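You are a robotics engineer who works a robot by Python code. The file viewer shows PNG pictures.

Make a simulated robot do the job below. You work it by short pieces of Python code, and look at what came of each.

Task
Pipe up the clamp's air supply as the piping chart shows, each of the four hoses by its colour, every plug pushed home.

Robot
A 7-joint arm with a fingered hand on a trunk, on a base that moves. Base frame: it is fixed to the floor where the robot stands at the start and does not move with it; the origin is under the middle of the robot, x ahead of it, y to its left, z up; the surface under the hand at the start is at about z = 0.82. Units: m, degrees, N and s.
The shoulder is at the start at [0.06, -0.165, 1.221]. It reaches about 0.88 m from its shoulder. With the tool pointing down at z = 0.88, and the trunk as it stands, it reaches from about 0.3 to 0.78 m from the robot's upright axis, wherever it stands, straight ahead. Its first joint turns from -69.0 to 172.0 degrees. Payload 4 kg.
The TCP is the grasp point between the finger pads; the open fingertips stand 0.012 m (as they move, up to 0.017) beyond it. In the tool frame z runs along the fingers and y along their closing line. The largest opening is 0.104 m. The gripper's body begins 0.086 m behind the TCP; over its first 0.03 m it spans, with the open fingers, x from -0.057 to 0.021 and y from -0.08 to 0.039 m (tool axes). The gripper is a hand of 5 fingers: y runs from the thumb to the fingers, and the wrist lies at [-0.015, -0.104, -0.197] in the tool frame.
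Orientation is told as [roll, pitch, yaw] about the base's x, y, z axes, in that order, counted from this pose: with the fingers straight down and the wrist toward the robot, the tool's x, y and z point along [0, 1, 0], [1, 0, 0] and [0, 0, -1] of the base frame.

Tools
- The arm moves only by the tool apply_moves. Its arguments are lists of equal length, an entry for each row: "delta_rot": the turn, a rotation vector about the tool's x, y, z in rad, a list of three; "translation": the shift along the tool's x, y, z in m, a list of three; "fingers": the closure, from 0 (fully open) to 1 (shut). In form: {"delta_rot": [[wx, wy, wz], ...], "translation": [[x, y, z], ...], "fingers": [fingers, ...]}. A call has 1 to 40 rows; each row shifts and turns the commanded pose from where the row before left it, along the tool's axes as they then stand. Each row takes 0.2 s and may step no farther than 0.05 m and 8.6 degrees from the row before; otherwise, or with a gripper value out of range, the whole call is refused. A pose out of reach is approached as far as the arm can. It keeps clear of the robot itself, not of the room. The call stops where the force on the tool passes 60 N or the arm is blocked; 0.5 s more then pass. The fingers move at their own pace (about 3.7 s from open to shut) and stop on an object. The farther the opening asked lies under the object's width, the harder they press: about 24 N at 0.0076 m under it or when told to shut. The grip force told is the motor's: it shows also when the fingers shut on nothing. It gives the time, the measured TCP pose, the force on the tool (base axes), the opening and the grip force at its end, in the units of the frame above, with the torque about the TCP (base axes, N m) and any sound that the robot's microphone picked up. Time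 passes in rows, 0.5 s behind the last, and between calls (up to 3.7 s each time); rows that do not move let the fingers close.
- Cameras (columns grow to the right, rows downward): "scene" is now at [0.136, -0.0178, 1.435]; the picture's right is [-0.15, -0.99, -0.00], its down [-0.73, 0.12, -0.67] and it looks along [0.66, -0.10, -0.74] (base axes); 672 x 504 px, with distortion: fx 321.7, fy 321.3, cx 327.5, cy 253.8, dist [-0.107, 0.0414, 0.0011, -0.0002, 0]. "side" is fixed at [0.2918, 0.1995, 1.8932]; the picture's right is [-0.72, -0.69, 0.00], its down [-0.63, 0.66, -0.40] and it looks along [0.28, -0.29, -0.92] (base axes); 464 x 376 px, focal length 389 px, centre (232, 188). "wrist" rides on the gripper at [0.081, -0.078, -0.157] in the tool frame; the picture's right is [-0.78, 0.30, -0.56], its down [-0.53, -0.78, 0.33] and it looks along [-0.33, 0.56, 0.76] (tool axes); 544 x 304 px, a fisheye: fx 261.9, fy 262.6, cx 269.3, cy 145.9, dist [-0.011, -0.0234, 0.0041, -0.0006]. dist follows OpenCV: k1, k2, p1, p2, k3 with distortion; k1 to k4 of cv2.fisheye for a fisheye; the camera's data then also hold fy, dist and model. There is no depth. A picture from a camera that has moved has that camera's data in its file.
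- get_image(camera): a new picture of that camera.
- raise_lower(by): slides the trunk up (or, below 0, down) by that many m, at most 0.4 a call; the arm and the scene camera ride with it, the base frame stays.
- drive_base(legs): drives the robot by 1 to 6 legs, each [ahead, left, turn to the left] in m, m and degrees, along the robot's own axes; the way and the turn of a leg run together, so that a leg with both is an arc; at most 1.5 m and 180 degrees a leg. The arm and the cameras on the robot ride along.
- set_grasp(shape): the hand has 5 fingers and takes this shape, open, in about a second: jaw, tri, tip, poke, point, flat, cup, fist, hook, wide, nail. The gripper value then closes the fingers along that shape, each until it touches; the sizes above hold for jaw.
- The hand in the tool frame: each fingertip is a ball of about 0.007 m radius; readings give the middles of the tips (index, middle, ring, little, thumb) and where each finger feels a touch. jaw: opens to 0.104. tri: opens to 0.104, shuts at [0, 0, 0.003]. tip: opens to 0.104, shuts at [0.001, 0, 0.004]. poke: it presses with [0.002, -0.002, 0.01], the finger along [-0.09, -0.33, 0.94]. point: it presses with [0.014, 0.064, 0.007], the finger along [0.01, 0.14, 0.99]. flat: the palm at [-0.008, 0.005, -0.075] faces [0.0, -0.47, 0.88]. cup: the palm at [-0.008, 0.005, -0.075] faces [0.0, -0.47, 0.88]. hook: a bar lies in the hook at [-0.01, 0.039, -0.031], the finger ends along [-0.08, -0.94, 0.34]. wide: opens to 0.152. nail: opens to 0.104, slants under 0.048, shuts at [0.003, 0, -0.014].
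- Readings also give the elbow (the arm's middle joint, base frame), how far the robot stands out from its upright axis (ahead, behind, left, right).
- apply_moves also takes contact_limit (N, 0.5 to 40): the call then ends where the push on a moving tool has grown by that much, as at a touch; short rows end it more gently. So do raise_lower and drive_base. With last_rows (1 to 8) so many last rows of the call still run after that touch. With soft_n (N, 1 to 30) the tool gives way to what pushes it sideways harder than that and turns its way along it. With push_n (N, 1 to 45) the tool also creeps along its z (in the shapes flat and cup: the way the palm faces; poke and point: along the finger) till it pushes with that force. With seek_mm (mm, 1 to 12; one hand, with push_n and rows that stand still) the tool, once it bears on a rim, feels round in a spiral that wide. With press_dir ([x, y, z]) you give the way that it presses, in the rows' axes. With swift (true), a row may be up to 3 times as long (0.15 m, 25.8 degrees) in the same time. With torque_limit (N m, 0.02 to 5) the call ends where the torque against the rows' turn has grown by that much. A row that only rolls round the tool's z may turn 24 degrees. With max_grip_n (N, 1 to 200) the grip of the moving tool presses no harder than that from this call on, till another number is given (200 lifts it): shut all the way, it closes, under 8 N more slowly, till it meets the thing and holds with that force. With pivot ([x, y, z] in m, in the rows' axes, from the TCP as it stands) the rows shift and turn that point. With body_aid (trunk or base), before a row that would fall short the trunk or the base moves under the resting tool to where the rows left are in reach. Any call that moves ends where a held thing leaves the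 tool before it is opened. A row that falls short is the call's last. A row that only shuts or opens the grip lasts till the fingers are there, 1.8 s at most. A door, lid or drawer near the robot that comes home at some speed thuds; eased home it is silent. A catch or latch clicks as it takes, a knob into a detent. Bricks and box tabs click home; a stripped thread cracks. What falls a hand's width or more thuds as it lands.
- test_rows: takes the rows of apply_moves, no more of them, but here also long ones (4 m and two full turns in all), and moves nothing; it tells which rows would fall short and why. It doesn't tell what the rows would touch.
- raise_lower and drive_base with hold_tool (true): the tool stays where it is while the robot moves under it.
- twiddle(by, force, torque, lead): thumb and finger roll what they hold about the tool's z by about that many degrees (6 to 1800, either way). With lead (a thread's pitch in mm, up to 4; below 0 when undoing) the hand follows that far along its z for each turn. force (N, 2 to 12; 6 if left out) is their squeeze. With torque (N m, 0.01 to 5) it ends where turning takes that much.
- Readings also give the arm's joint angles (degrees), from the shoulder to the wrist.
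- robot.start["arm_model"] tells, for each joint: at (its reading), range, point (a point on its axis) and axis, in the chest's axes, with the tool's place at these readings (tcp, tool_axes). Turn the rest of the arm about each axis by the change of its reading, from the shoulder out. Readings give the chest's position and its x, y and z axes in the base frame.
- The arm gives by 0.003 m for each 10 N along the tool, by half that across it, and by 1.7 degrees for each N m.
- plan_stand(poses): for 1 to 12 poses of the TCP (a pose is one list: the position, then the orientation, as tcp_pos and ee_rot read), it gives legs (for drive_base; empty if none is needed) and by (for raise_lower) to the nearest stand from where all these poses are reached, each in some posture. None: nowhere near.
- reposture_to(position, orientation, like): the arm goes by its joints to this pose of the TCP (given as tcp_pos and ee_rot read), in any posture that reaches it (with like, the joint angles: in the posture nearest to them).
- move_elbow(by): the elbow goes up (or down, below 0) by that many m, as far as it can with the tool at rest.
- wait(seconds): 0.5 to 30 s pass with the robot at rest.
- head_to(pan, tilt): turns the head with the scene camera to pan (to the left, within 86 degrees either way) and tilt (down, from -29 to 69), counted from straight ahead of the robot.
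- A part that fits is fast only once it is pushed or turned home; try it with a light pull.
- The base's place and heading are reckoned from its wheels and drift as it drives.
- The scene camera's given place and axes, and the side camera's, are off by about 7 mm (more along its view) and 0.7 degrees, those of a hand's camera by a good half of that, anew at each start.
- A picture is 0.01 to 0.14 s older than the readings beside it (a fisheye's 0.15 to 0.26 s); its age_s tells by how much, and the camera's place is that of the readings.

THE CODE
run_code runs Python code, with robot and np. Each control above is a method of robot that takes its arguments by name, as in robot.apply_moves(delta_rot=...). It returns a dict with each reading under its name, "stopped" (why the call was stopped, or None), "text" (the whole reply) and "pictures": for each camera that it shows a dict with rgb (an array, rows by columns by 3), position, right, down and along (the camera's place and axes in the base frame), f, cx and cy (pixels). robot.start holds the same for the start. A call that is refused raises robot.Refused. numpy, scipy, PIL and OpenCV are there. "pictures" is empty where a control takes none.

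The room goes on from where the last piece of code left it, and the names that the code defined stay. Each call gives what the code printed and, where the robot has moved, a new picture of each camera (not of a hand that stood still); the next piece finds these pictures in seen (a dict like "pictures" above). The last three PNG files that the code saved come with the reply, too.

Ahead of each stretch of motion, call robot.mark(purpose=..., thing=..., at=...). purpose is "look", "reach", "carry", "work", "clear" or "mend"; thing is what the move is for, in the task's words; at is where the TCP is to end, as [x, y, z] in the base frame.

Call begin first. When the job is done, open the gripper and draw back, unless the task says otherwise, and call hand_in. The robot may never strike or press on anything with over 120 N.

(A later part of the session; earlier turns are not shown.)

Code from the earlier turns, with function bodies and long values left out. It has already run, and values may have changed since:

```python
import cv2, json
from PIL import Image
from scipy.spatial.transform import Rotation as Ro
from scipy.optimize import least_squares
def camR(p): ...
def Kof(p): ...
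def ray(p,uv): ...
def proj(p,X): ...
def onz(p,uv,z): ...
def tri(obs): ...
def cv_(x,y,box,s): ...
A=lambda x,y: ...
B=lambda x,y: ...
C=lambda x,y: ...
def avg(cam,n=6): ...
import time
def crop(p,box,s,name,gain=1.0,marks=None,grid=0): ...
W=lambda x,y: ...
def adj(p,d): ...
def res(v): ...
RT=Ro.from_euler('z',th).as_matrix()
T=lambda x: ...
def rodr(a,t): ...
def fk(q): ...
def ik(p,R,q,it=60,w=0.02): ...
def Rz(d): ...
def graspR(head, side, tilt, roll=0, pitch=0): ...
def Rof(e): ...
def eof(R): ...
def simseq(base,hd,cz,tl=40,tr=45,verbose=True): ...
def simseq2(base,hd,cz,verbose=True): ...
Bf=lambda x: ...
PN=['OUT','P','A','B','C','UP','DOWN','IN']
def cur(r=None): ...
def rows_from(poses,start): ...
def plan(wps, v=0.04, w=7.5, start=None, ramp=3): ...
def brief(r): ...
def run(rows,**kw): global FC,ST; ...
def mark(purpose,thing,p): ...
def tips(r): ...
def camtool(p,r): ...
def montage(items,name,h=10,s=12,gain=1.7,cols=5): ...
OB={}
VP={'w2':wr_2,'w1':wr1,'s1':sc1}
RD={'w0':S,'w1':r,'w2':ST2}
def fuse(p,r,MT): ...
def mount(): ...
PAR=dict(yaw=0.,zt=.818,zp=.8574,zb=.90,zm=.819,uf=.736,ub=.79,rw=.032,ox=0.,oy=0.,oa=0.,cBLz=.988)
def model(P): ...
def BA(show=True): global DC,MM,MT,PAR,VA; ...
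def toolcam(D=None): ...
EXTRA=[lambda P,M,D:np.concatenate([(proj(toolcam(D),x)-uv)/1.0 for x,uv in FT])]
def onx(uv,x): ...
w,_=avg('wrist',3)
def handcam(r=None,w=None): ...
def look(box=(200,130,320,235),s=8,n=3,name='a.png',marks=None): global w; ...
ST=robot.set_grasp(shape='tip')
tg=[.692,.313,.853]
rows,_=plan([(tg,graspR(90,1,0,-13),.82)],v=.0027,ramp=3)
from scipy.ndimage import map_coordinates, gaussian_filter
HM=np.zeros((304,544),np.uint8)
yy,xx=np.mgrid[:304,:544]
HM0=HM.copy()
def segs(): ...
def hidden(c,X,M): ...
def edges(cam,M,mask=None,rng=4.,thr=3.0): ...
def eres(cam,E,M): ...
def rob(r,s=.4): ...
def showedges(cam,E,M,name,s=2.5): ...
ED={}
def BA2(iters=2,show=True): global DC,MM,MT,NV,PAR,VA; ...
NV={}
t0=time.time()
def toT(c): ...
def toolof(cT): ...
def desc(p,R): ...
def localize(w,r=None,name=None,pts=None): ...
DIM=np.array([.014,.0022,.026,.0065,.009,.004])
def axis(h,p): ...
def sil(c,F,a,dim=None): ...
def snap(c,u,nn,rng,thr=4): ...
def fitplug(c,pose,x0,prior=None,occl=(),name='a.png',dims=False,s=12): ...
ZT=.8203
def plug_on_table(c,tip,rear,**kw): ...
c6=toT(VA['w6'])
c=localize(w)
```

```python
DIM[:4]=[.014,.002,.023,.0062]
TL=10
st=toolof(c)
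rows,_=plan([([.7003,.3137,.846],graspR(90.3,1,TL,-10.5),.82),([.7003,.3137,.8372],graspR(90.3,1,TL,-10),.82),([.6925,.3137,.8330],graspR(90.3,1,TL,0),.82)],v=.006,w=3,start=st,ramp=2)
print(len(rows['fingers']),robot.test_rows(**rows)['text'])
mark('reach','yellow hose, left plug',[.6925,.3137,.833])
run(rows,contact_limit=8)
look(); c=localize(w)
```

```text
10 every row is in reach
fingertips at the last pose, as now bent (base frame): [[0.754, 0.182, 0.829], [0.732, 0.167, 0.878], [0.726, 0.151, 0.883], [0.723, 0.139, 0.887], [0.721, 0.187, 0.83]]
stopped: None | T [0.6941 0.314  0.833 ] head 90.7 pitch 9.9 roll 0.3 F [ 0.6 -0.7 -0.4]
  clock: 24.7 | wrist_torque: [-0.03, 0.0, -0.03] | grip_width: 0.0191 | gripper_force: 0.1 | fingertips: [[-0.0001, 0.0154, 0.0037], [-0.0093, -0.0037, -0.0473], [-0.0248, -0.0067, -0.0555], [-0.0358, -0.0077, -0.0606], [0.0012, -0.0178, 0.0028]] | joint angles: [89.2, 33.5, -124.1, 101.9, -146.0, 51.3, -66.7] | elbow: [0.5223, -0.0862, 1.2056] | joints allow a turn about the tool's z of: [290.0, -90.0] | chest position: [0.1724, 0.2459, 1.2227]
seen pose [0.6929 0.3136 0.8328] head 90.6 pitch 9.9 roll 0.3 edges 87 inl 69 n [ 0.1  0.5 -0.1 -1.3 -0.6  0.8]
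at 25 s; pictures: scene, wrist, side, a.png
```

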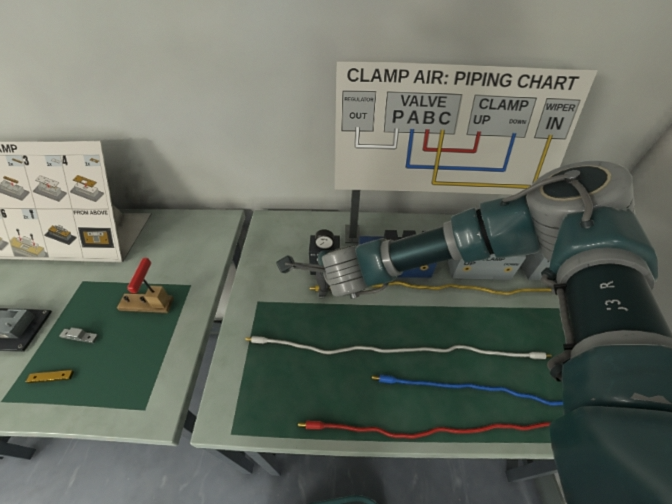

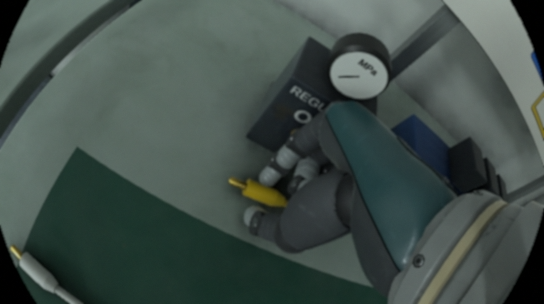

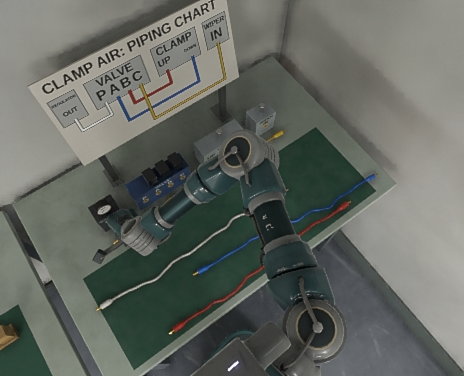

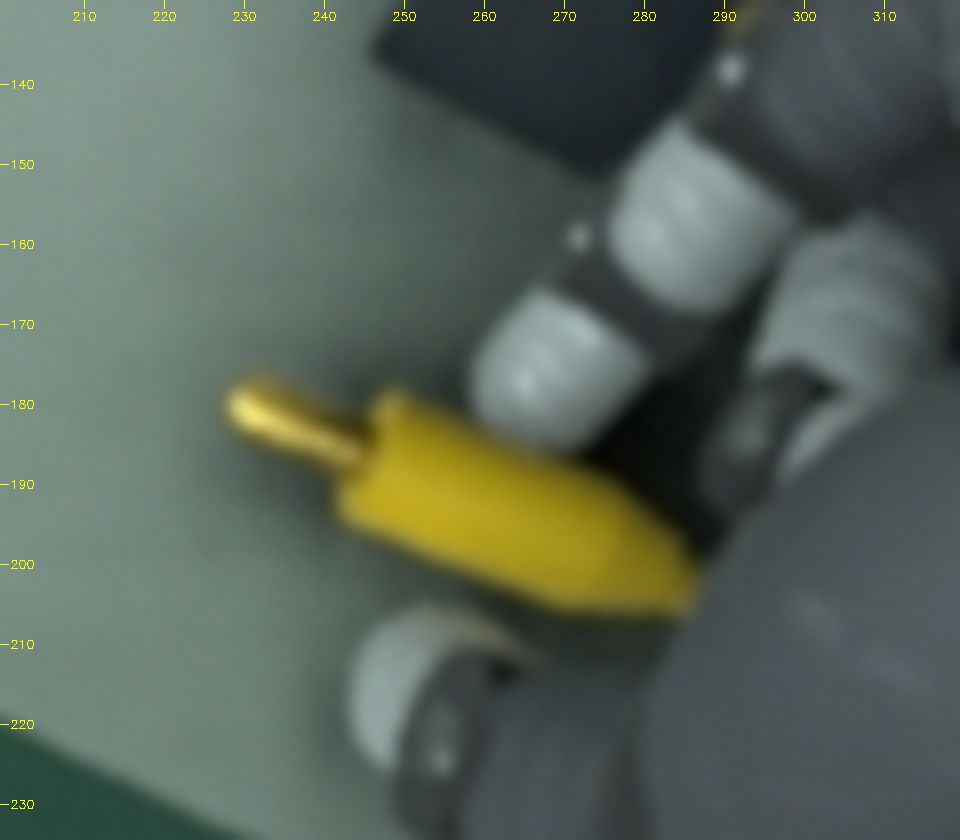

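```python
x=plug_on_table(c,(227.7,179.2),(285,203),occl=[(266,176,10),(296,205,9)],name='b.png')
p,R=toolof(c)
rows,_=plan([(p+[0,0,-.0032],R,.82)],v=.001,start=(p,R),ramp=1)
run(rows,contact_limit=4)
look(); c=localize(w)
```

```text
plug front u,v,head [ 0.6939  0.3283 95.1038]
stopped: stopped in row 4: the force on the tool changed by as much as was asked; the commanded pose now lies on the row's line, as far along as the tool got | T [0.6922 0.3131 0.8323] head 90.7 pitch 10.0 roll 0.3 F [-1.4 -0.4  3. ]
  clock: 26.3 | wrist_torque: [-0.01, 0.03, -0.02] | grip_width: 0.0192 | gripper_force: 0.1 | fingertips: [[-0.0001, 0.0154, 0.0037], [-0.0093, -0.0037, -0.0473], [-0.0248, -0.0067, -0.0555], [-0.0358, -0.0077, -0.0606], [-0.0009, -0.0165, 0.0026]] | touch: [[-0.005, 0.0178, 0.0103], -, -, -, [-0.0058, -0.019, 0.011]] | joint angles: [89.0, 33.5, -124.1, 101.7, -146.1, 51.1, -66.7] | elbow: [0.5194, -0.0897, 1.2045] | joints allow a turn about the tool's z of: [290.0, -90.0] | chest position: [0.172, 0.246, 1.2227] | stopped in row 4: the force on the tool changed by as much as was asked; the commanded pose now lies on the row's line, as far along as the tool got
seen pose [0.6932 0.314  0.8318] head 90.7 pitch 10.0 roll 0.2 edges 83 inl 66 n [-0.3 -0.9  0.1  0.1 -0.2  0.6]
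at 26 s; pictures: scene, wrist, side, b.png, a.png
```

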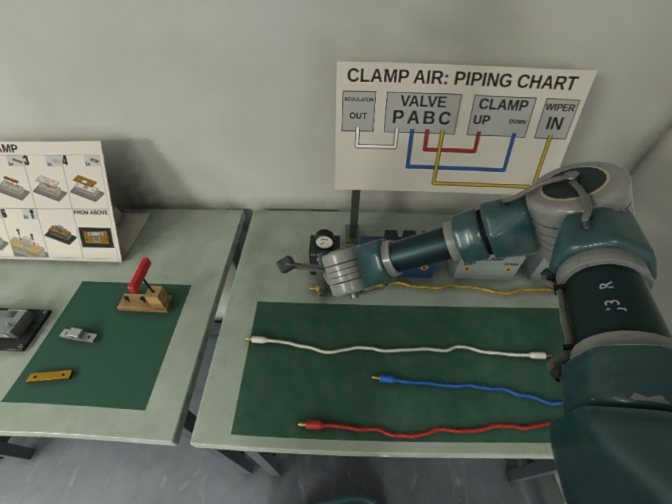

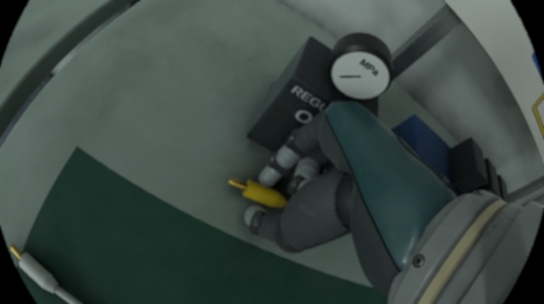

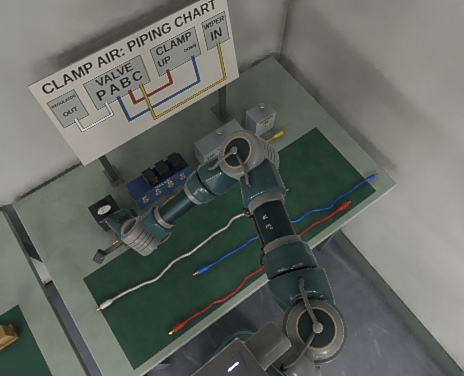

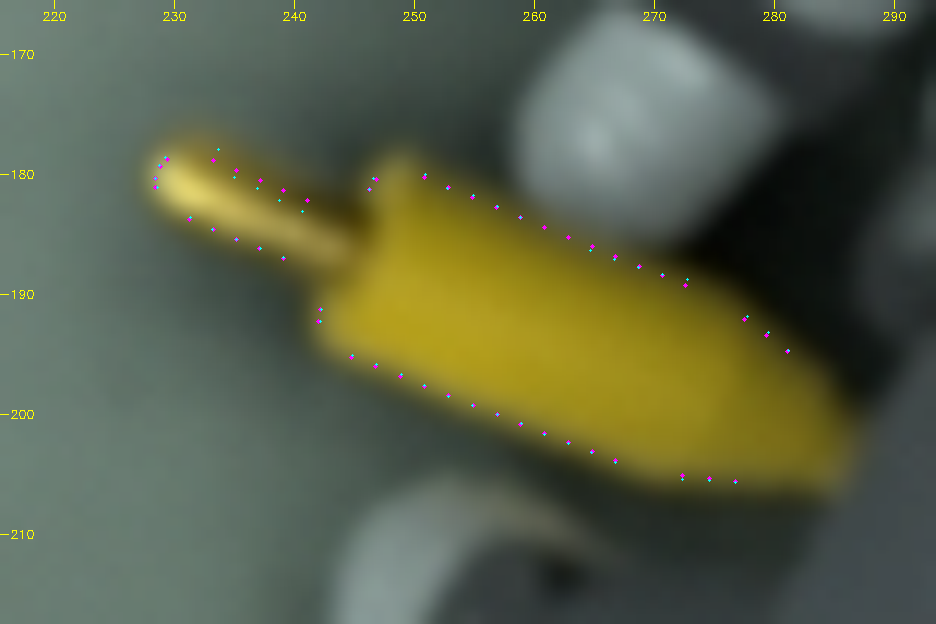

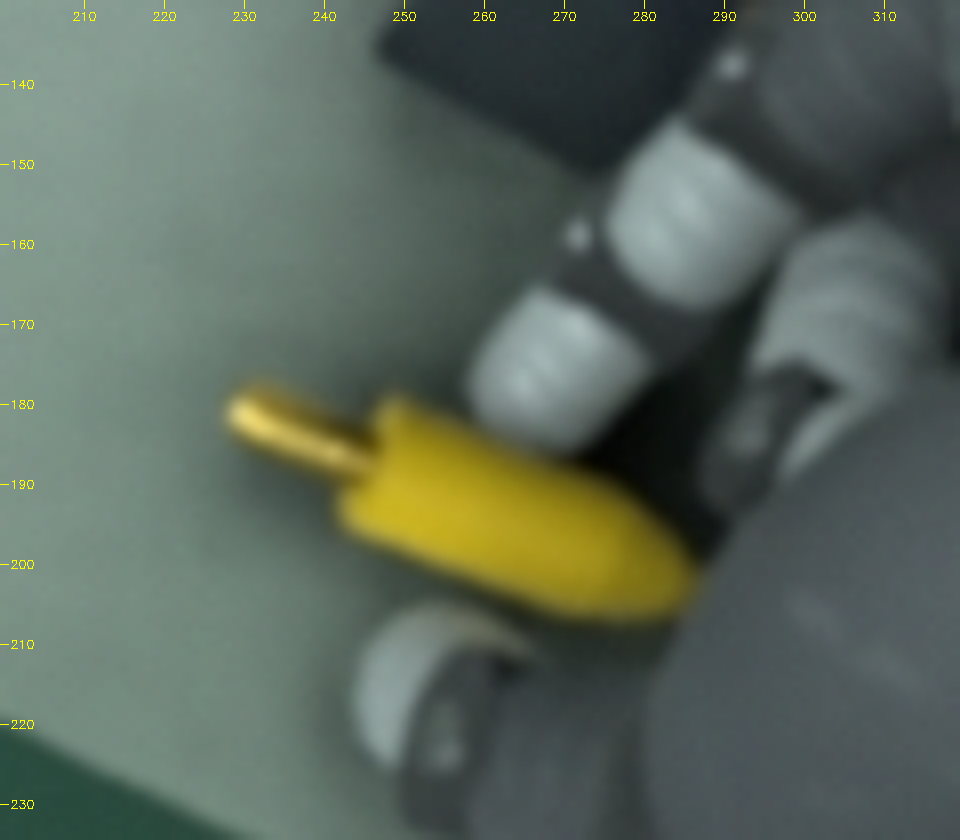

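```python
def still(n,f): return dict(delta_rot=[[0,0,0]]*n,translation=[[0,0,0]]*n,fingers=[f]*n)
run(still(1,1.),max_grip_n=16)
look(); c=localize(w)
```

```text
stopped: None | T [0.692  0.3136 0.8322] head 90.7 pitch 10.0 roll 0.3 F [-0.9  0.1 -0.5]
  clock: 27.6 | mean force: [-0.15, 0.01, 1.51] | wrist_torque: [0.01, -0.01, 0.02] | grip_width: 0.0095 | gripper_force: 16.1 | fingertips: [[0.0012, 0.0097, 0.0038], [-0.009, -0.0035, -0.0522], [-0.0247, -0.0068, -0.0604], [-0.0361, -0.008, -0.0659], [0.0001, -0.0109, 0.0024]] | touch: [[0.0008, 0.0065, 0.0038], -, -, -, [-0.0004, -0.0072, 0.0043]] | joint angles: [89.0, 33.6, -124.1, 101.8, -146.2, 51.2, -66.7] | elbow: [0.5232, -0.0881, 1.2049] | joints allow a turn about the tool's z of: [290.0, -90.0] | chest position: [0.1724, 0.246, 1.2226]
seen pose [0.6929 0.3132 0.8315] head 90.7 pitch 10.0 roll 0.3 edges 86 inl 67 n [ 0.4  0.1  0.7 -0.6  0.3 -0.6]
at 28 s; pictures: scene, wrist, side, a.png
```

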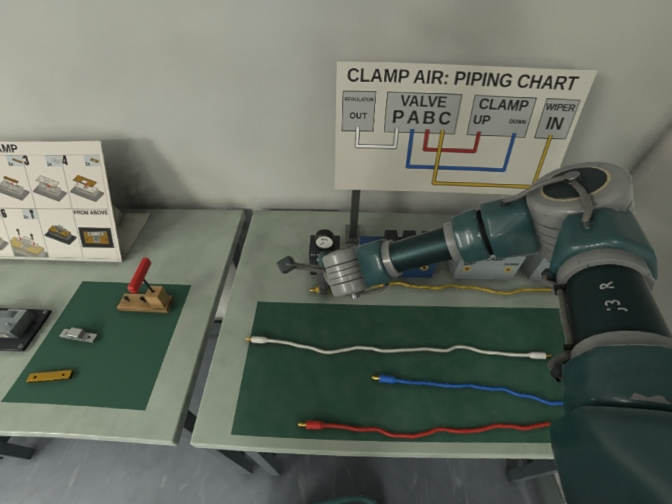

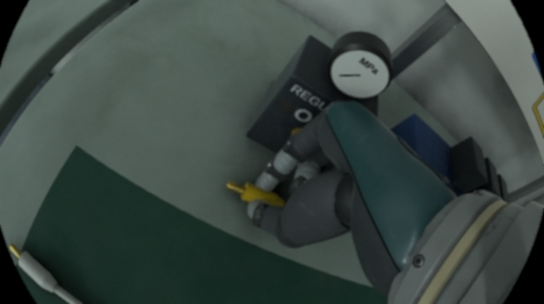

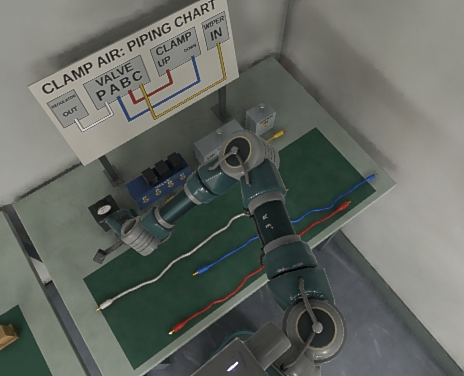

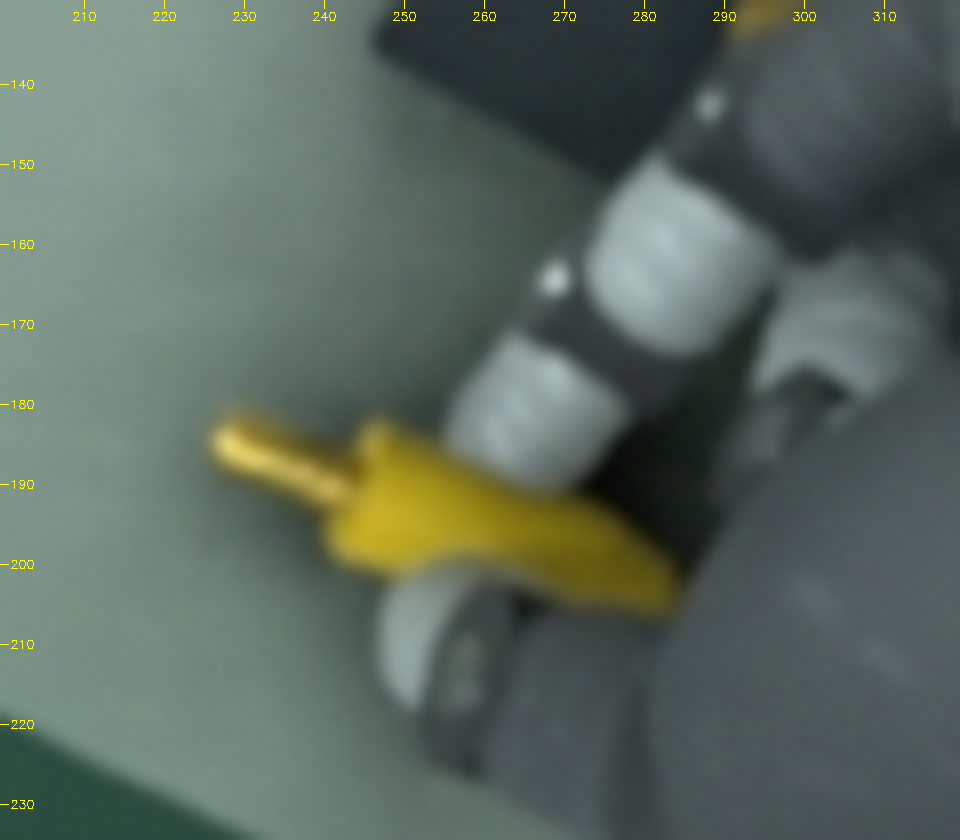

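```python
OCC=[(264,180,11),(258,210,12.5),(273,216,11),(296,205,12)]
x=plug_on_table(c,(225.7,183.8),(283,203),occl=OCC,name='b.png')
def inhand_from_table(c,x):
    p,R=toolof(c); F=R.T@(np.array([x[0],x[1],ZT+DIM[3]])-p); a=R.T@axis(x[2],0); print('in hand: front',F,'axis',a,'at x=0',F-a*F[0]/a[0]); return F,a
PF,PA=inhand_from_table(c,x)
VP['w7']=w; RD['w7']=ST
p,R=toolof(c)
tg=[.44,.335,1.01]
rows,poses=plan([(p+[-.006,0,.03],R,1.),([.57,.28,.95],graspR(75,1,TL),1.),(tg,graspR(50,1,TL),1.)],v=.03,start=(p,R),ramp=4)
t=robot.test_rows(**rows); print(len(poses),t['text'])
if 'every row' in t['text']:
    mark('carry','yellow hose, left plug',tg); run(rows); look()
```

```text
plug front u,v,head [ 0.6897  0.3281 97.2057]
in hand: front [ 0.0139 -0.003   0.0075] axis [ 0.9785 -0.1125  0.1728] at x=0 [-0.     -0.0014  0.0051]
15 every row is in reach
fingertips at the last pose, as now bent (base frame): [[0.501, 0.245, 1.006], [0.477, 0.243, 1.059], [0.462, 0.235, 1.064], [0.452, 0.228, 1.068], [0.486, 0.261, 1.007]]
stopped: None | T [0.4406 0.3372 1.0107] head 49.8 pitch 10.4 roll -0.2 F [ 0.2 -0.6 -0.2]
  clock: 31.2 | wrist_torque: [0.0, -0.02, 0.03] | grip_width: 0.0093 | gripper_force: 16.3 | fingertips: [[0.0012, 0.0097, 0.0038], [-0.0079, -0.0018, -0.0596], [-0.0247, -0.0035, -0.0647], [-0.0376, -0.0046, -0.071], [0.0008, -0.0109, 0.0018]] | touch: [[0.0012, 0.0056, 0.0042], -, -, -, [0.001, -0.0074, 0.0041]] | joint angles: [111.5, 6.9, -108.4, 138.9, -96.3, 101.4, 3.1] | elbow: [0.5478, 0.0609, 1.3425] | joints allow a turn about the tool's z of: [210.0, -10.0] | chest position: [0.171, 0.247, 1.2229]
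at 32 s; pictures: scene, wrist, side, b.png, a.png
```

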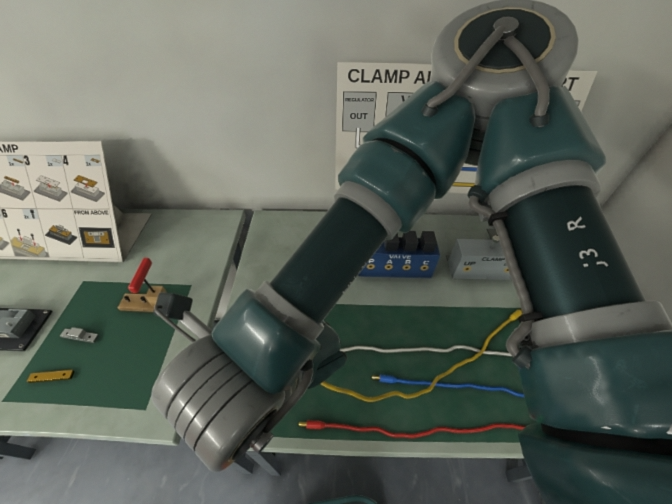

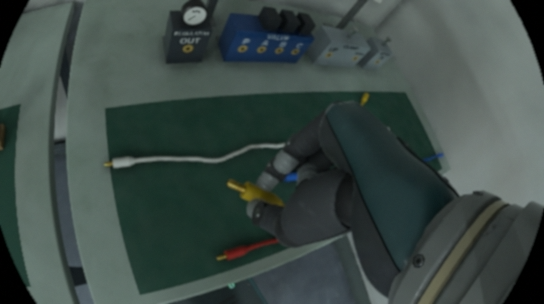

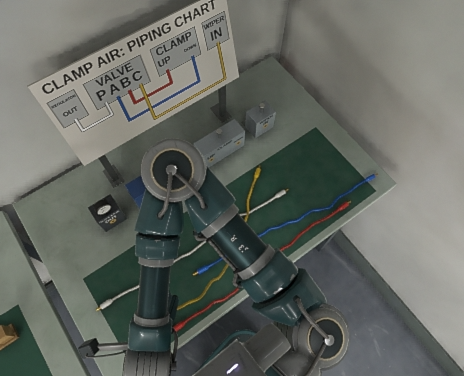

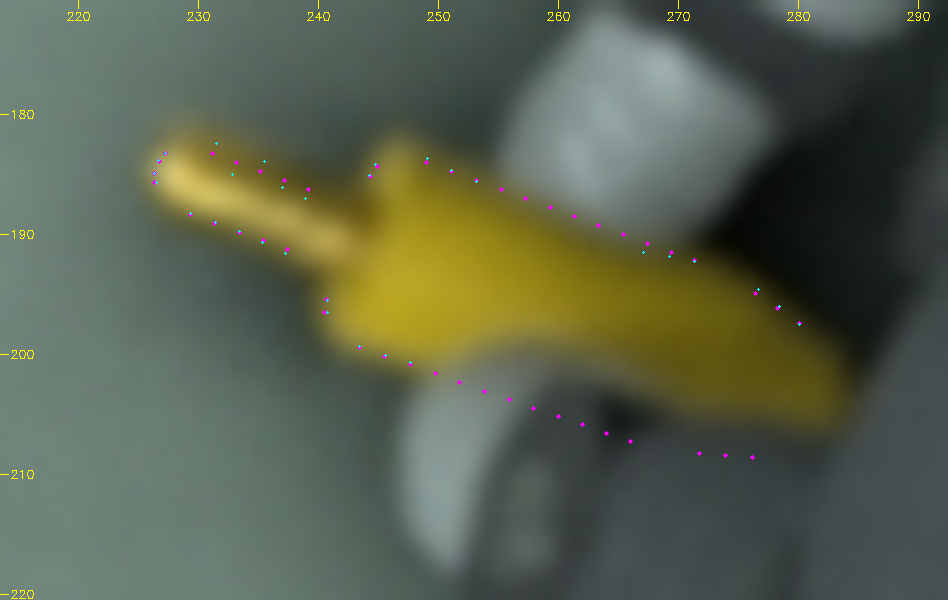

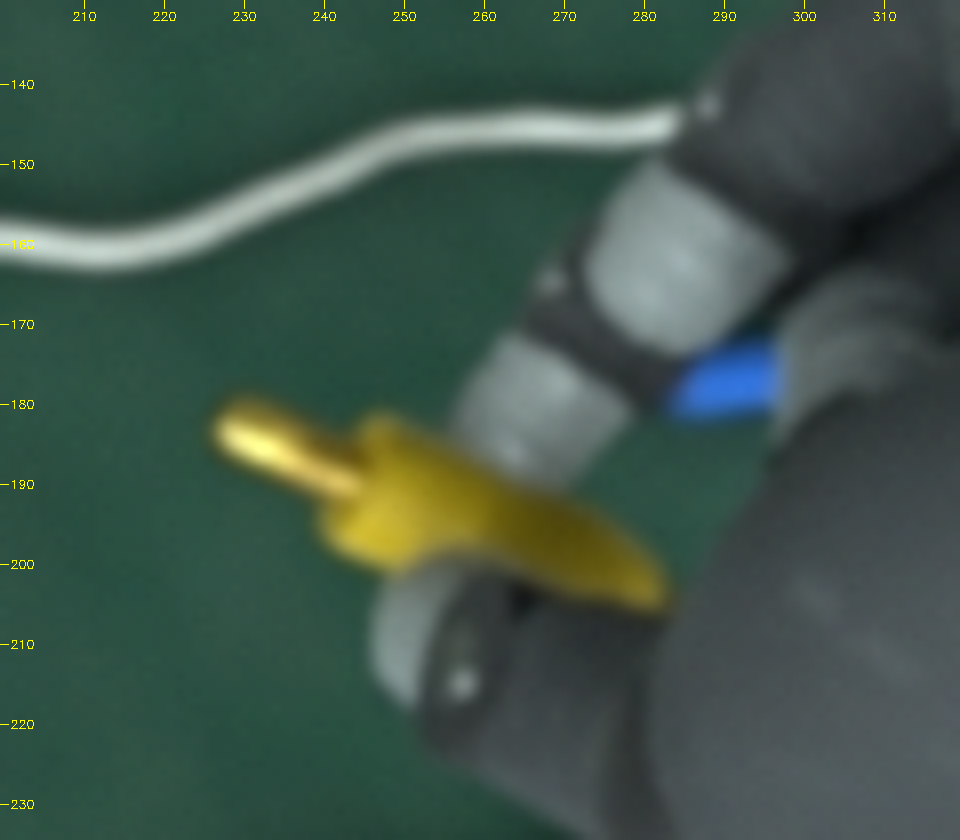

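```python
def portuv(c,k,inT=False):
    X=T(MM[k]) if inT else MM[k]; ev=np.array([0,1.,0]) if inT else Bf([0,1,0]); ez=np.array([0,0,1.]); img=c['f32']; Y=img[...,0]-img[...,2]
    g=np.linspace(-.016,.016,49); a,b=np.meshgrid(g,g); a=a.ravel();b=b.ravel(); rr=np.hypot(a,b); off=np.zeros(2)
    u0=proj(c,X+a[:,None]*ev+b[:,None]*ez); uc=proj(c,X)
    for it in range(6):
        u=u0+off; y=map_coordinates(Y,[u[:,1],u[:,0]],order=1); bg=np.median(y[rr>.016]); wv=np.clip(y-bg-.25*(y[rr<.012].max()-bg),0,None)*(rr<.015)
        off=off+(wv@(u0-uc))/wv.sum()
    return tuple(uc+off)
VP['w8']=w; RD['w8']=ST
c=localize(w)
OB['w8']={k:portuv(c,k,True) for k in ('OUT','P','A','B','C','UP')}
print(OB['w8'])
for v,ks in (('s1',PN),('s0',PN),('w1',PN[:5]),('w0',PN[1:]),('d0',PN)):
    new={k:portuv(VA[v],k) for k in ks}; print(v,np.round([np.array(new[k])-OB[v][k] for k in ks],2).tolist())
BA2()
showedges(VA['w8'],ED['w8'],MM,'c.png')
def inhand(w,F0,a0,name='b.png',occl=None):
    tc=toolcam(); tc['rgb']=w['rgb']; tc['f32']=w['f32']
    s0=F0[0]/a0[0]; G0=F0-a0*s0
    def pose(x):
        a=Ro.from_rotvec([0,x[3],x[4]]).apply(a0); return G0+[0,x[1],x[2]]+(s0+x[0])*a,a
    x=fitplug(tc,pose,np.zeros(5),prior=lambda x:x/np.array([.001,.0004,.0006,.06,.02]),occl=OCC if occl is None else occl,name=name)
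    F,a=pose(x); print('shift mm',(x[:3]*1000).round(2),'pitch/yaw deg',np.degrees(x[3:]).round(1),'front',F,'axis',a,'tip',F+DIM[0]*a); return F,a
c7=toT(VA['w7']); x=plug_on_table(c7,(225.7,183.8),(283,203),occl=OCC,name=None); PF0,PA0=inhand_from_table(c7,x)
PF,PA=inhand(w,PF0,PA0)
```

```text
seen pose [0.4402 0.3358 1.0096] head 49.9 pitch 10.2 roll -0.3 edges 453 inl 339 n [ 0.4 -0.1  1.1  0.   2.7 -0.2]
{'OUT': (187.39788381519082, 48.52058419840836), 'P': (242.05591330224001, 48.57309018241242), 'A': (261.1426531361033, 49.23171937391836), 'B': (278.72074271558256, 50.25702000543199), 'C': (294.75984028266606, 51.50036429591844), 'UP': (328.38864794679324, 54.64861735976849)}
s1 [[0.15, -0.09], [0.09, 0.05], [0.11, 0.09], [0.14, -0.19], [0.04, -0.06], [-0.01, -0.12], [0.06, -0.09], [0.2, -0.06]]
s0 [[0.13, 0.03], [0.16, 0.05], [0.12, -0.01], [0.09, -0.12], [0.0, -0.05], [-0.28, -0.14], [0.05, -0.09], [0.16, -0.01]]
w1 [[0.45, 0.22], [0.27, 0.18], [0.21, 0.17], [0.3, 0.3], [0.08, 0.36]]
w0 [[-0.26, 0.12], [-0.08, -0.03], [-0.16, 0.02], [-0.16, 0.21], [0.07, 0.13], [-0.13, -0.04], [0.13, 0.03]]
d0 [[0.01, 0.05], [0.11, -0.16], [0.13, 0.08], [0.27, 0.02], [0.27, 0.26], [-0.24, -0.07], [0.02, -0.05], [-0.19, 0.02]]
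cost 280.0421965366629 3489
{'yaw': (-0.0034, 2.0), 'zt': (0.8205, 0.7), 'zp': (0.859, 0.7), 'zb': (0.9039, 0.7), 'zm': (0.8195, 0.8), 'uf': (0.7371, 1.0), 'ub': (0.7904, 1.0), 'rw': (0.0343, 0.1), 'ox': (0.0056, 1.2), 'oy': (0.0025, 1.5), 'oa': (0.0003, 1.8), 'cBLz': (0.9896, 1.0), 'vOUT': (0.3102, 0.7), 'vP': (0.2034, 0.7), 'vA': (0.1613, 0.8), 'vB': (0.1194, 0.8), 'vC': (0.0774, 0.8), 'vUP': (-0.0245, 0.9), 'vDOWN': (-0.1243, 1.0), 'vIN': (-0.2292, 1.2), 'yLu': (0.7074, 1.1), 'yLv': (0.3444, 0.8), 'yRu': (0.7068, 1.4), 'yRv': (-0.2861, 1.6), 'wLu': (0.559, 1.1), 'wLv': (0.4679, 0.8), 'wRu': (0.5356, 1.3), 'wRv': (-0.1645, 1.3), 'bLu': (0.4878, 1.2), 'bLv': (0.2093, 0.9), 'bRu': (0.4155, 1.7), 'bRv': (-0.4192, 2.1), 'rLu': (0.3982, 1.3), 'rLv': (0.343, 0.9), 'rRu': (0.3975, 1.3), 'rRv': (-0.2908, 1.5), 'mu0': (0.3768, 1.2), 'mu1': (0.6561, 1.0), 'mv0': (-0.3786, 1.5), 'mv1': (0.4598, 0.7), 'cBLu': (0.8567, 1.5), 'cBLv': (0.291, 0.9), 'vw': (0.0264, 0.2), 'kw': (0.0249, 0.2), 'iw': (0.0374, 0.2)}
[[ 0.0016  0.0016 -0.0005 -0.0052 -0.005   0.0009]
 [ 0.0021  0.0002 -0.0026  0.0006  0.0024 -0.0022]
 [ 0.0018 -0.0021 -0.0045 -0.0031  0.003   0.0037]]
{'w2': array([-0.5, -0.8,  0.2,  0.1, -0.2, -1.1]), 'w1': array([ 0.4,  0.1, -0.1,  1.1, -0.1,  0.2]), 's1': array([ 0.1, -0. ,  0.1,  0.2,  0.4, -0.1]), 's0': array([-0. ,  0.1, -0.1, -0.7, -0.8,  0.2]), 'd0': array([ 0.1,  0. , -0. ,  0.1,  0.2, -0.2]), 'w0': array([ 0. , -0.2,  0.1,  0.7, -1.1,  2. ]), 'w3': array([ 0.3,  1. , -0.3, -0.6,  0.5, -0.5]), 'w4': array([-0.5, -0.5, -0.4, -0.5, -0.4,  0.9]), 'w5': array([ 0.1, -0.1, -0.2, -0.6,  0.2,  0.6]), 'w6': array([ 0.1, -0.1, -1. ,  0.2, -0.3, -0.1]), 'w7': array([ 0.3,  0. ,  0.6, -0.5,  0. , -0.4]), 'w8': array([-0. , -0.1,  0.9, -0.1,  2. , -0.5])}
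plug front u,v,head [ 0.6899  0.3284 97.1973]
in hand: front [ 0.0139 -0.0028  0.0077] axis [ 0.9784 -0.1124  0.1732] at x=0 [ 0.     -0.0012  0.0052]
shift mm [0.55 0.11 0.01] pitch/yaw deg [4.1 0.7] front [ 0.0146 -0.0025  0.0067] axis [ 0.9897 -0.1002  0.102 ] tip [ 0.0285 -0.0039  0.0081]
at 32 s; pictures: c.png, b.png
```

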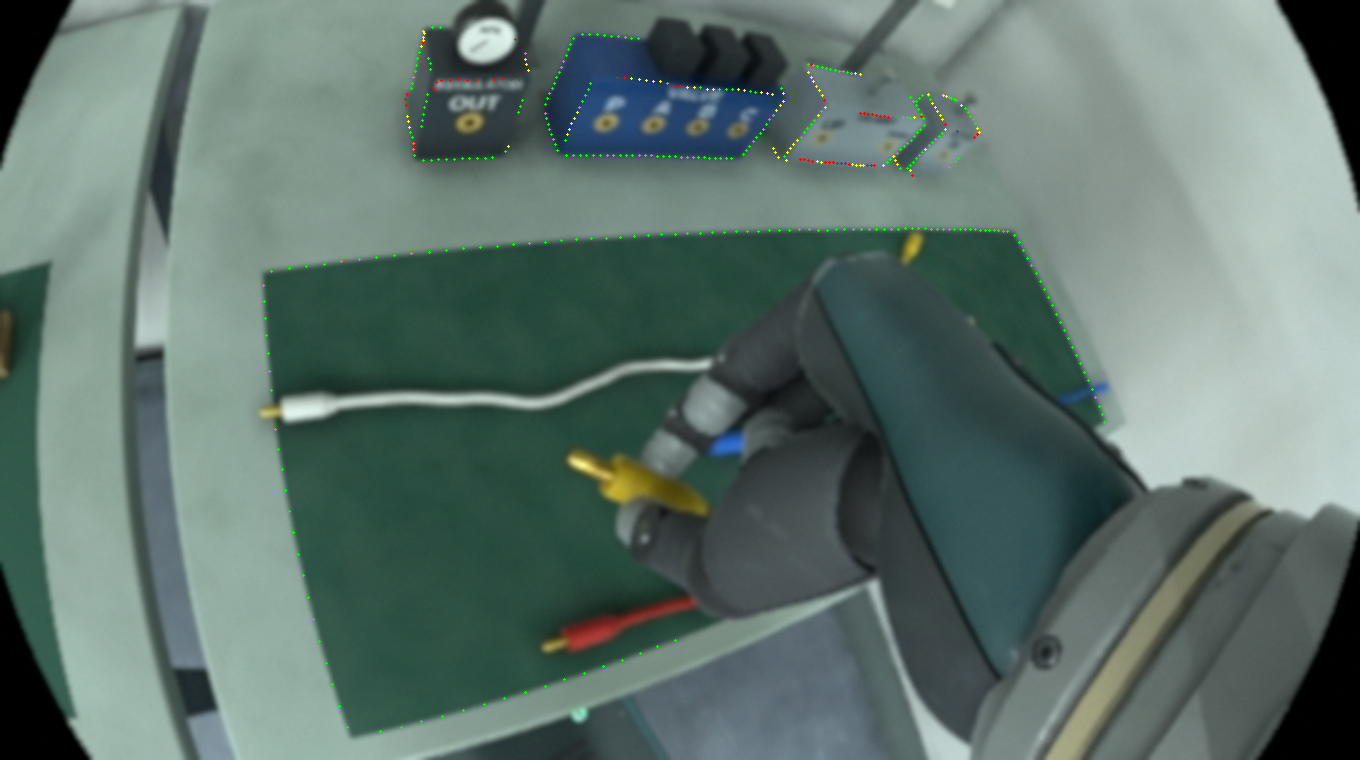

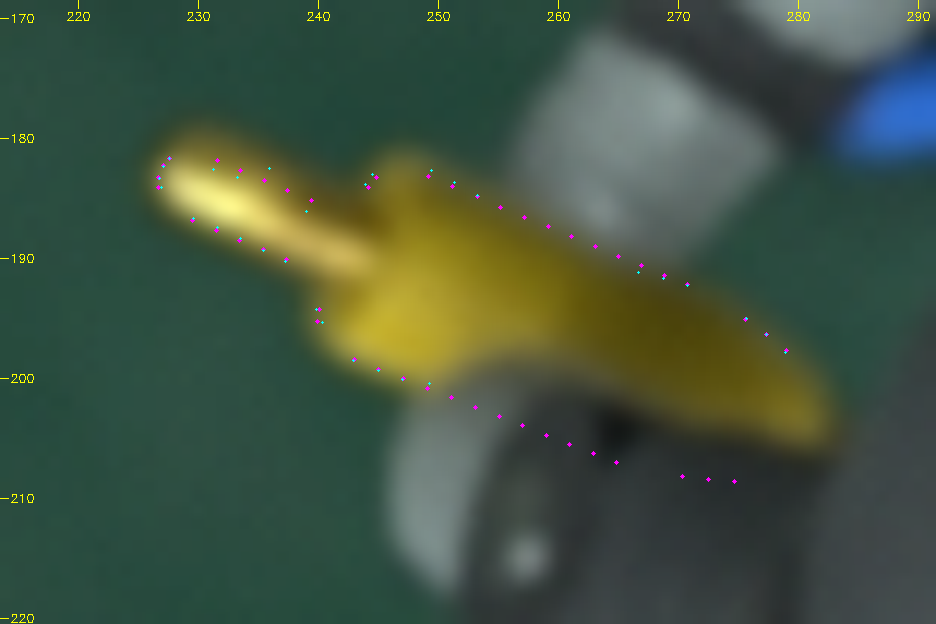

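```python
def aimpose(k,F,a,gap,roll=0,dv=0,dz=0):
    n=axis(np.degrees(PAR['yaw']),0); y=np.array([0,1.,0]); y=y-a*(a@y); y/=np.linalg.norm(y)
    Bt=np.stack([a,y,np.cross(a,y)],1); yw=rodr(n,np.radians(roll))@np.cross([0,0,-1.],n); Bw=np.stack([n,yw,np.cross(n,yw)],1)
    R=Bw@Bt.T; return T(MM[k])-gap*n+[0,dv,dz]-R@(F+DIM[0]*a),R
c=toT(VA['w8']); st=toolof(c)
tg,Rg=aimpose('C',PF,PA,.012); print(desc(tg,Rg))
rows,poses=plan([([.60,.12,.93],graspR(8,1,8),1.),(tg,Rg,1.)],v=.028,start=st,ramp=4)
t=robot.test_rows(**rows); print(len(poses),t['text'])
if 'every row' in t['text']:
    mark('carry','yellow hose, plug to valve C',tg); run(rows,max_grip_n=22); look((150,110,320,260),7); c=localize(w,name='c.png'); PF,PA=inhand(w,PF,PA)
```

```text
[0.6956 0.0765 0.8642] head -5.9 pitch 5.9 roll 0.0
18 every row is in reach
fingertips at the last pose, as now bent (base frame): [[0.695, -0.06, 0.86], [0.684, -0.044, 0.922], [0.668, -0.037, 0.926], [0.656, -0.033, 0.931], [0.701, -0.04, 0.862]]
stopped: None | T [0.6937 0.0758 0.8635] head -5.7 pitch 5.6 roll -0.2 F [ 0.3  0.2 -0.4]
  clock: 40.2 | wrist_torque: [-0.03, 0.01, -0.04] | grip_width: 0.0081 | gripper_force: 21.9 | fingertips: [[0.0012, 0.0097, 0.0038], [-0.0085, -0.0025, -0.0594], [-0.0247, -0.0035, -0.0647], [-0.0376, -0.0046, -0.071], [0.0008, -0.0109, 0.0018]] | touch: [[0.0011, 0.0063, 0.0045], -, -, -, [0.0009, -0.0063, 0.0046]] | joint angles: [93.7, 41.3, -124.5, 91.5, -106.9, 90.9, -17.6] | elbow: [0.4943, -0.1276, 1.2306] | joints allow a turn about the tool's z of: [210.0, -120.0] | chest position: [0.1731, 0.2455, 1.2231]
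seen pose [0.6938 0.0769 0.8629] head -5.8 pitch 5.6 roll -0.3 edges 108 inl 86 n [-0.6  0.8  0.1 -0.5  1.2  1.3]
shift mm [ 0.27 -0.07  0.15] pitch/yaw deg [3.1 1.7] front [ 0.015  -0.0022  0.0061] axis [ 0.9963 -0.0715  0.0483] tip [ 0.0289 -0.0032  0.0067]
at 41 s; pictures: scene, wrist, side, a.png, c.png, b.png
```

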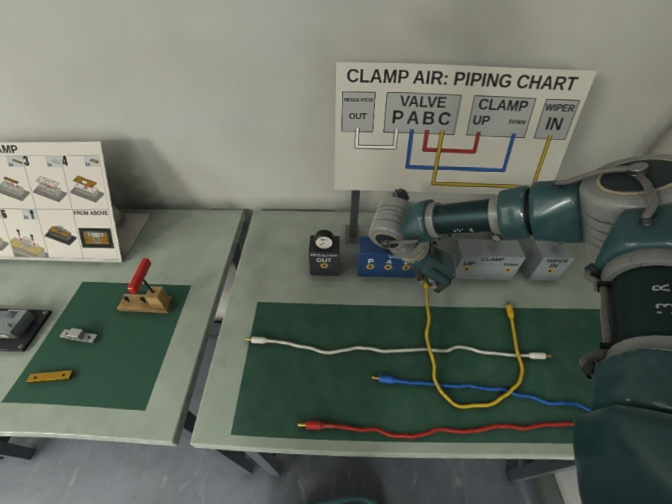

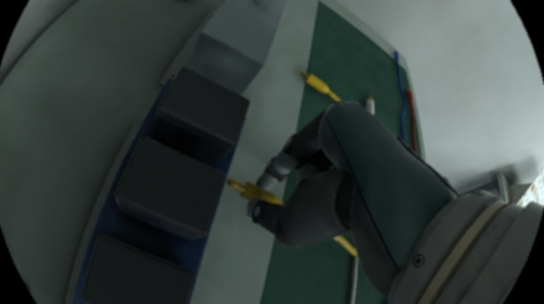

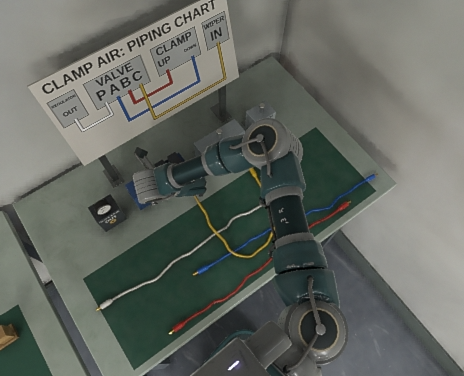

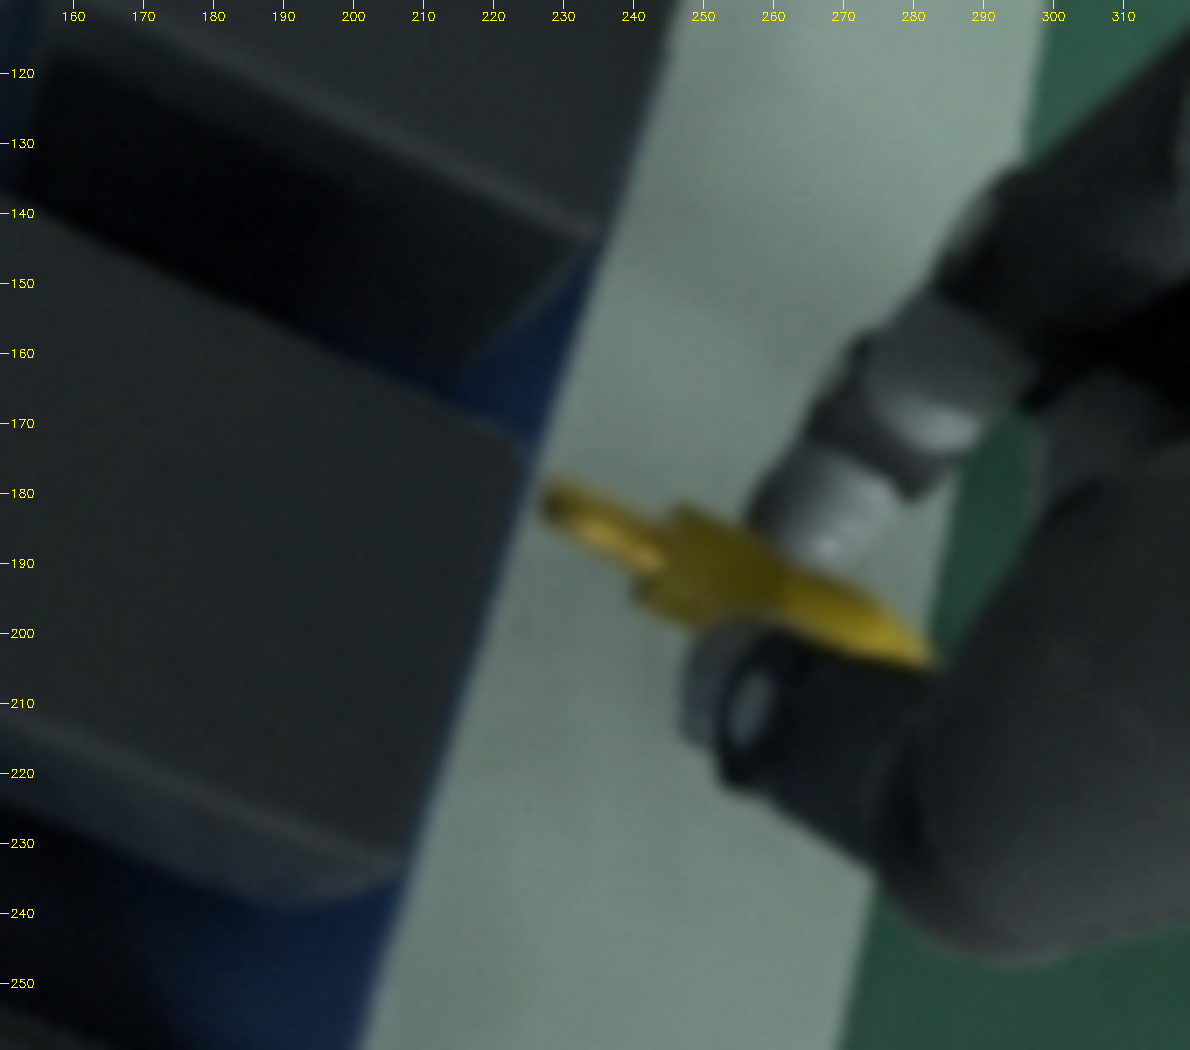

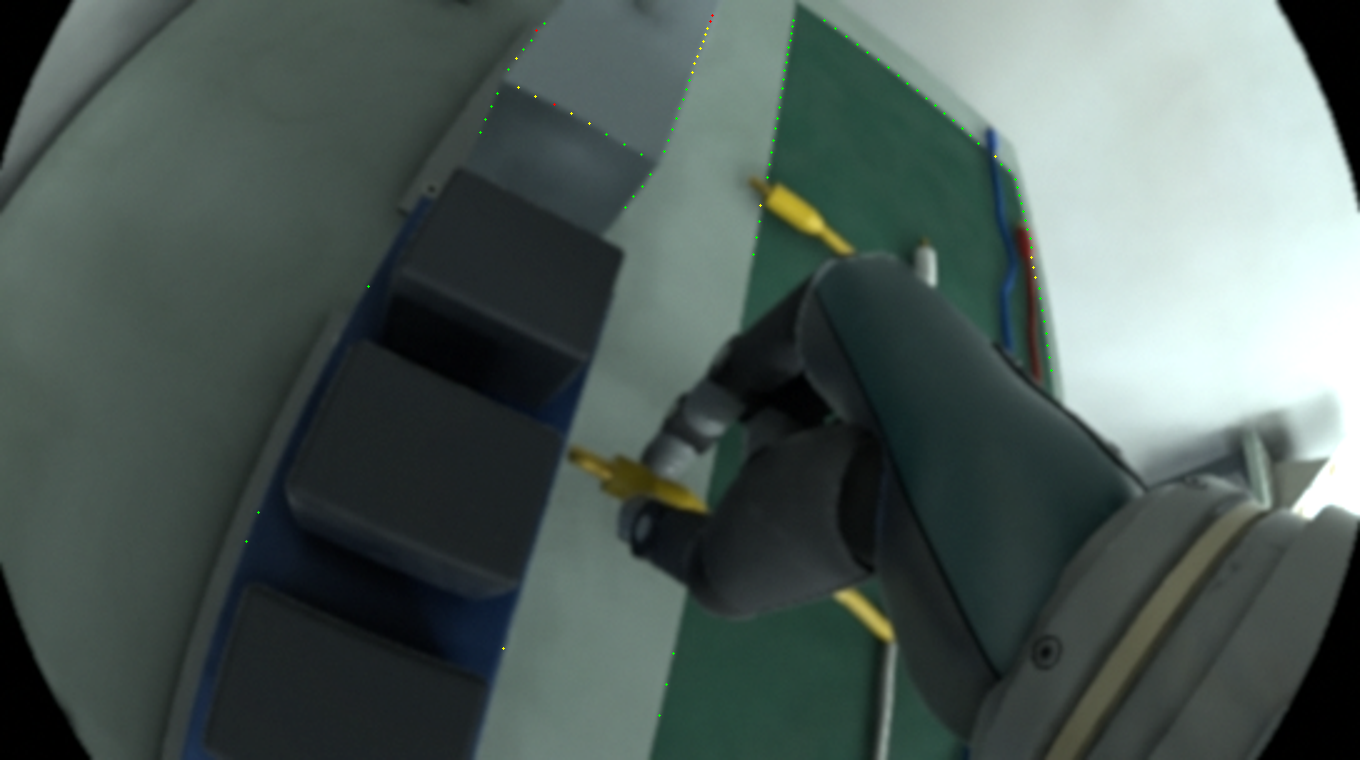

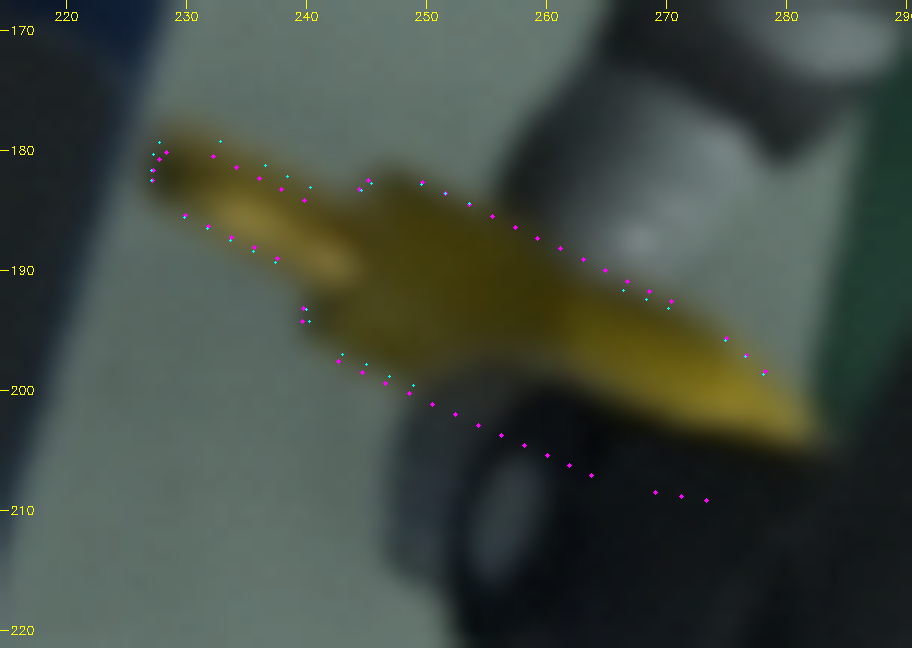

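```python
DIM[1]=.0025
def locs(cam='scene',n=4):
    s,_=avg(cam,n)
    if cam=='side':
        q=dict(VA['d0']); q['rgb']=s['rgb']; q['f32']=s['f32']; return toT(q)
    nn=np.zeros(6)
    for it in range(2):
        E=edges(adj(s,DC[0]+nn),MM,None,rng=2,thr=7)
        nn=least_squares(lambda n:np.r_[.6*rob(eres(adj(s,DC[0]+n),E,MM),(.6,.3)[it]),n/np.array([.001]*3+[.002]*3)],nn,x_scale=.001).x
    return toT(adj(s,DC[0]+nn))
def plugline(c,F,a,ss=(.014,0,-.023,-.033,-.05,-.07,-.09)):
    p,R=toolof(c); return np.array([p+R@(F+s*a) for s in ss])
def over(cam,X,name,h=30,s=14,gain=1.6):
    u=proj(cam,X).reshape(-1,2); m=np.round(u.mean(0)); return crop(cam,(m[0]-h,m[1]-h,m[0]+h,m[1]+h),s,name,gain,u,10)
PF,PA=inhand(w,PF0,PA0,name=None)
s_=locs(); d_=locs('side'); L=plugline(c,PF,PA); print(L[0],T(MM['C']))
over(s_,L,'a.png'); over(d_,L,'b.png',h=22,s=18);
crop(c,(215,160,375,290),7,'c.png',1.6,proj(c,plugline(c,PF,PA,(.014,0,-.033,-.09,-.11,-.13,-.15))),10);
```

```text
shift mm [0.81 0.12 0.06] pitch/yaw deg [7.2 3. ] front [ 0.015 -0.002  0.006] axis [ 0.997  -0.0603  0.0483] tip [ 0.0289 -0.0028  0.0066]
[0.7234 0.0766 0.8591] [0.737  0.0774 0.859 ]
at 41 s; pictures: a.png, b.png, c.png
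```

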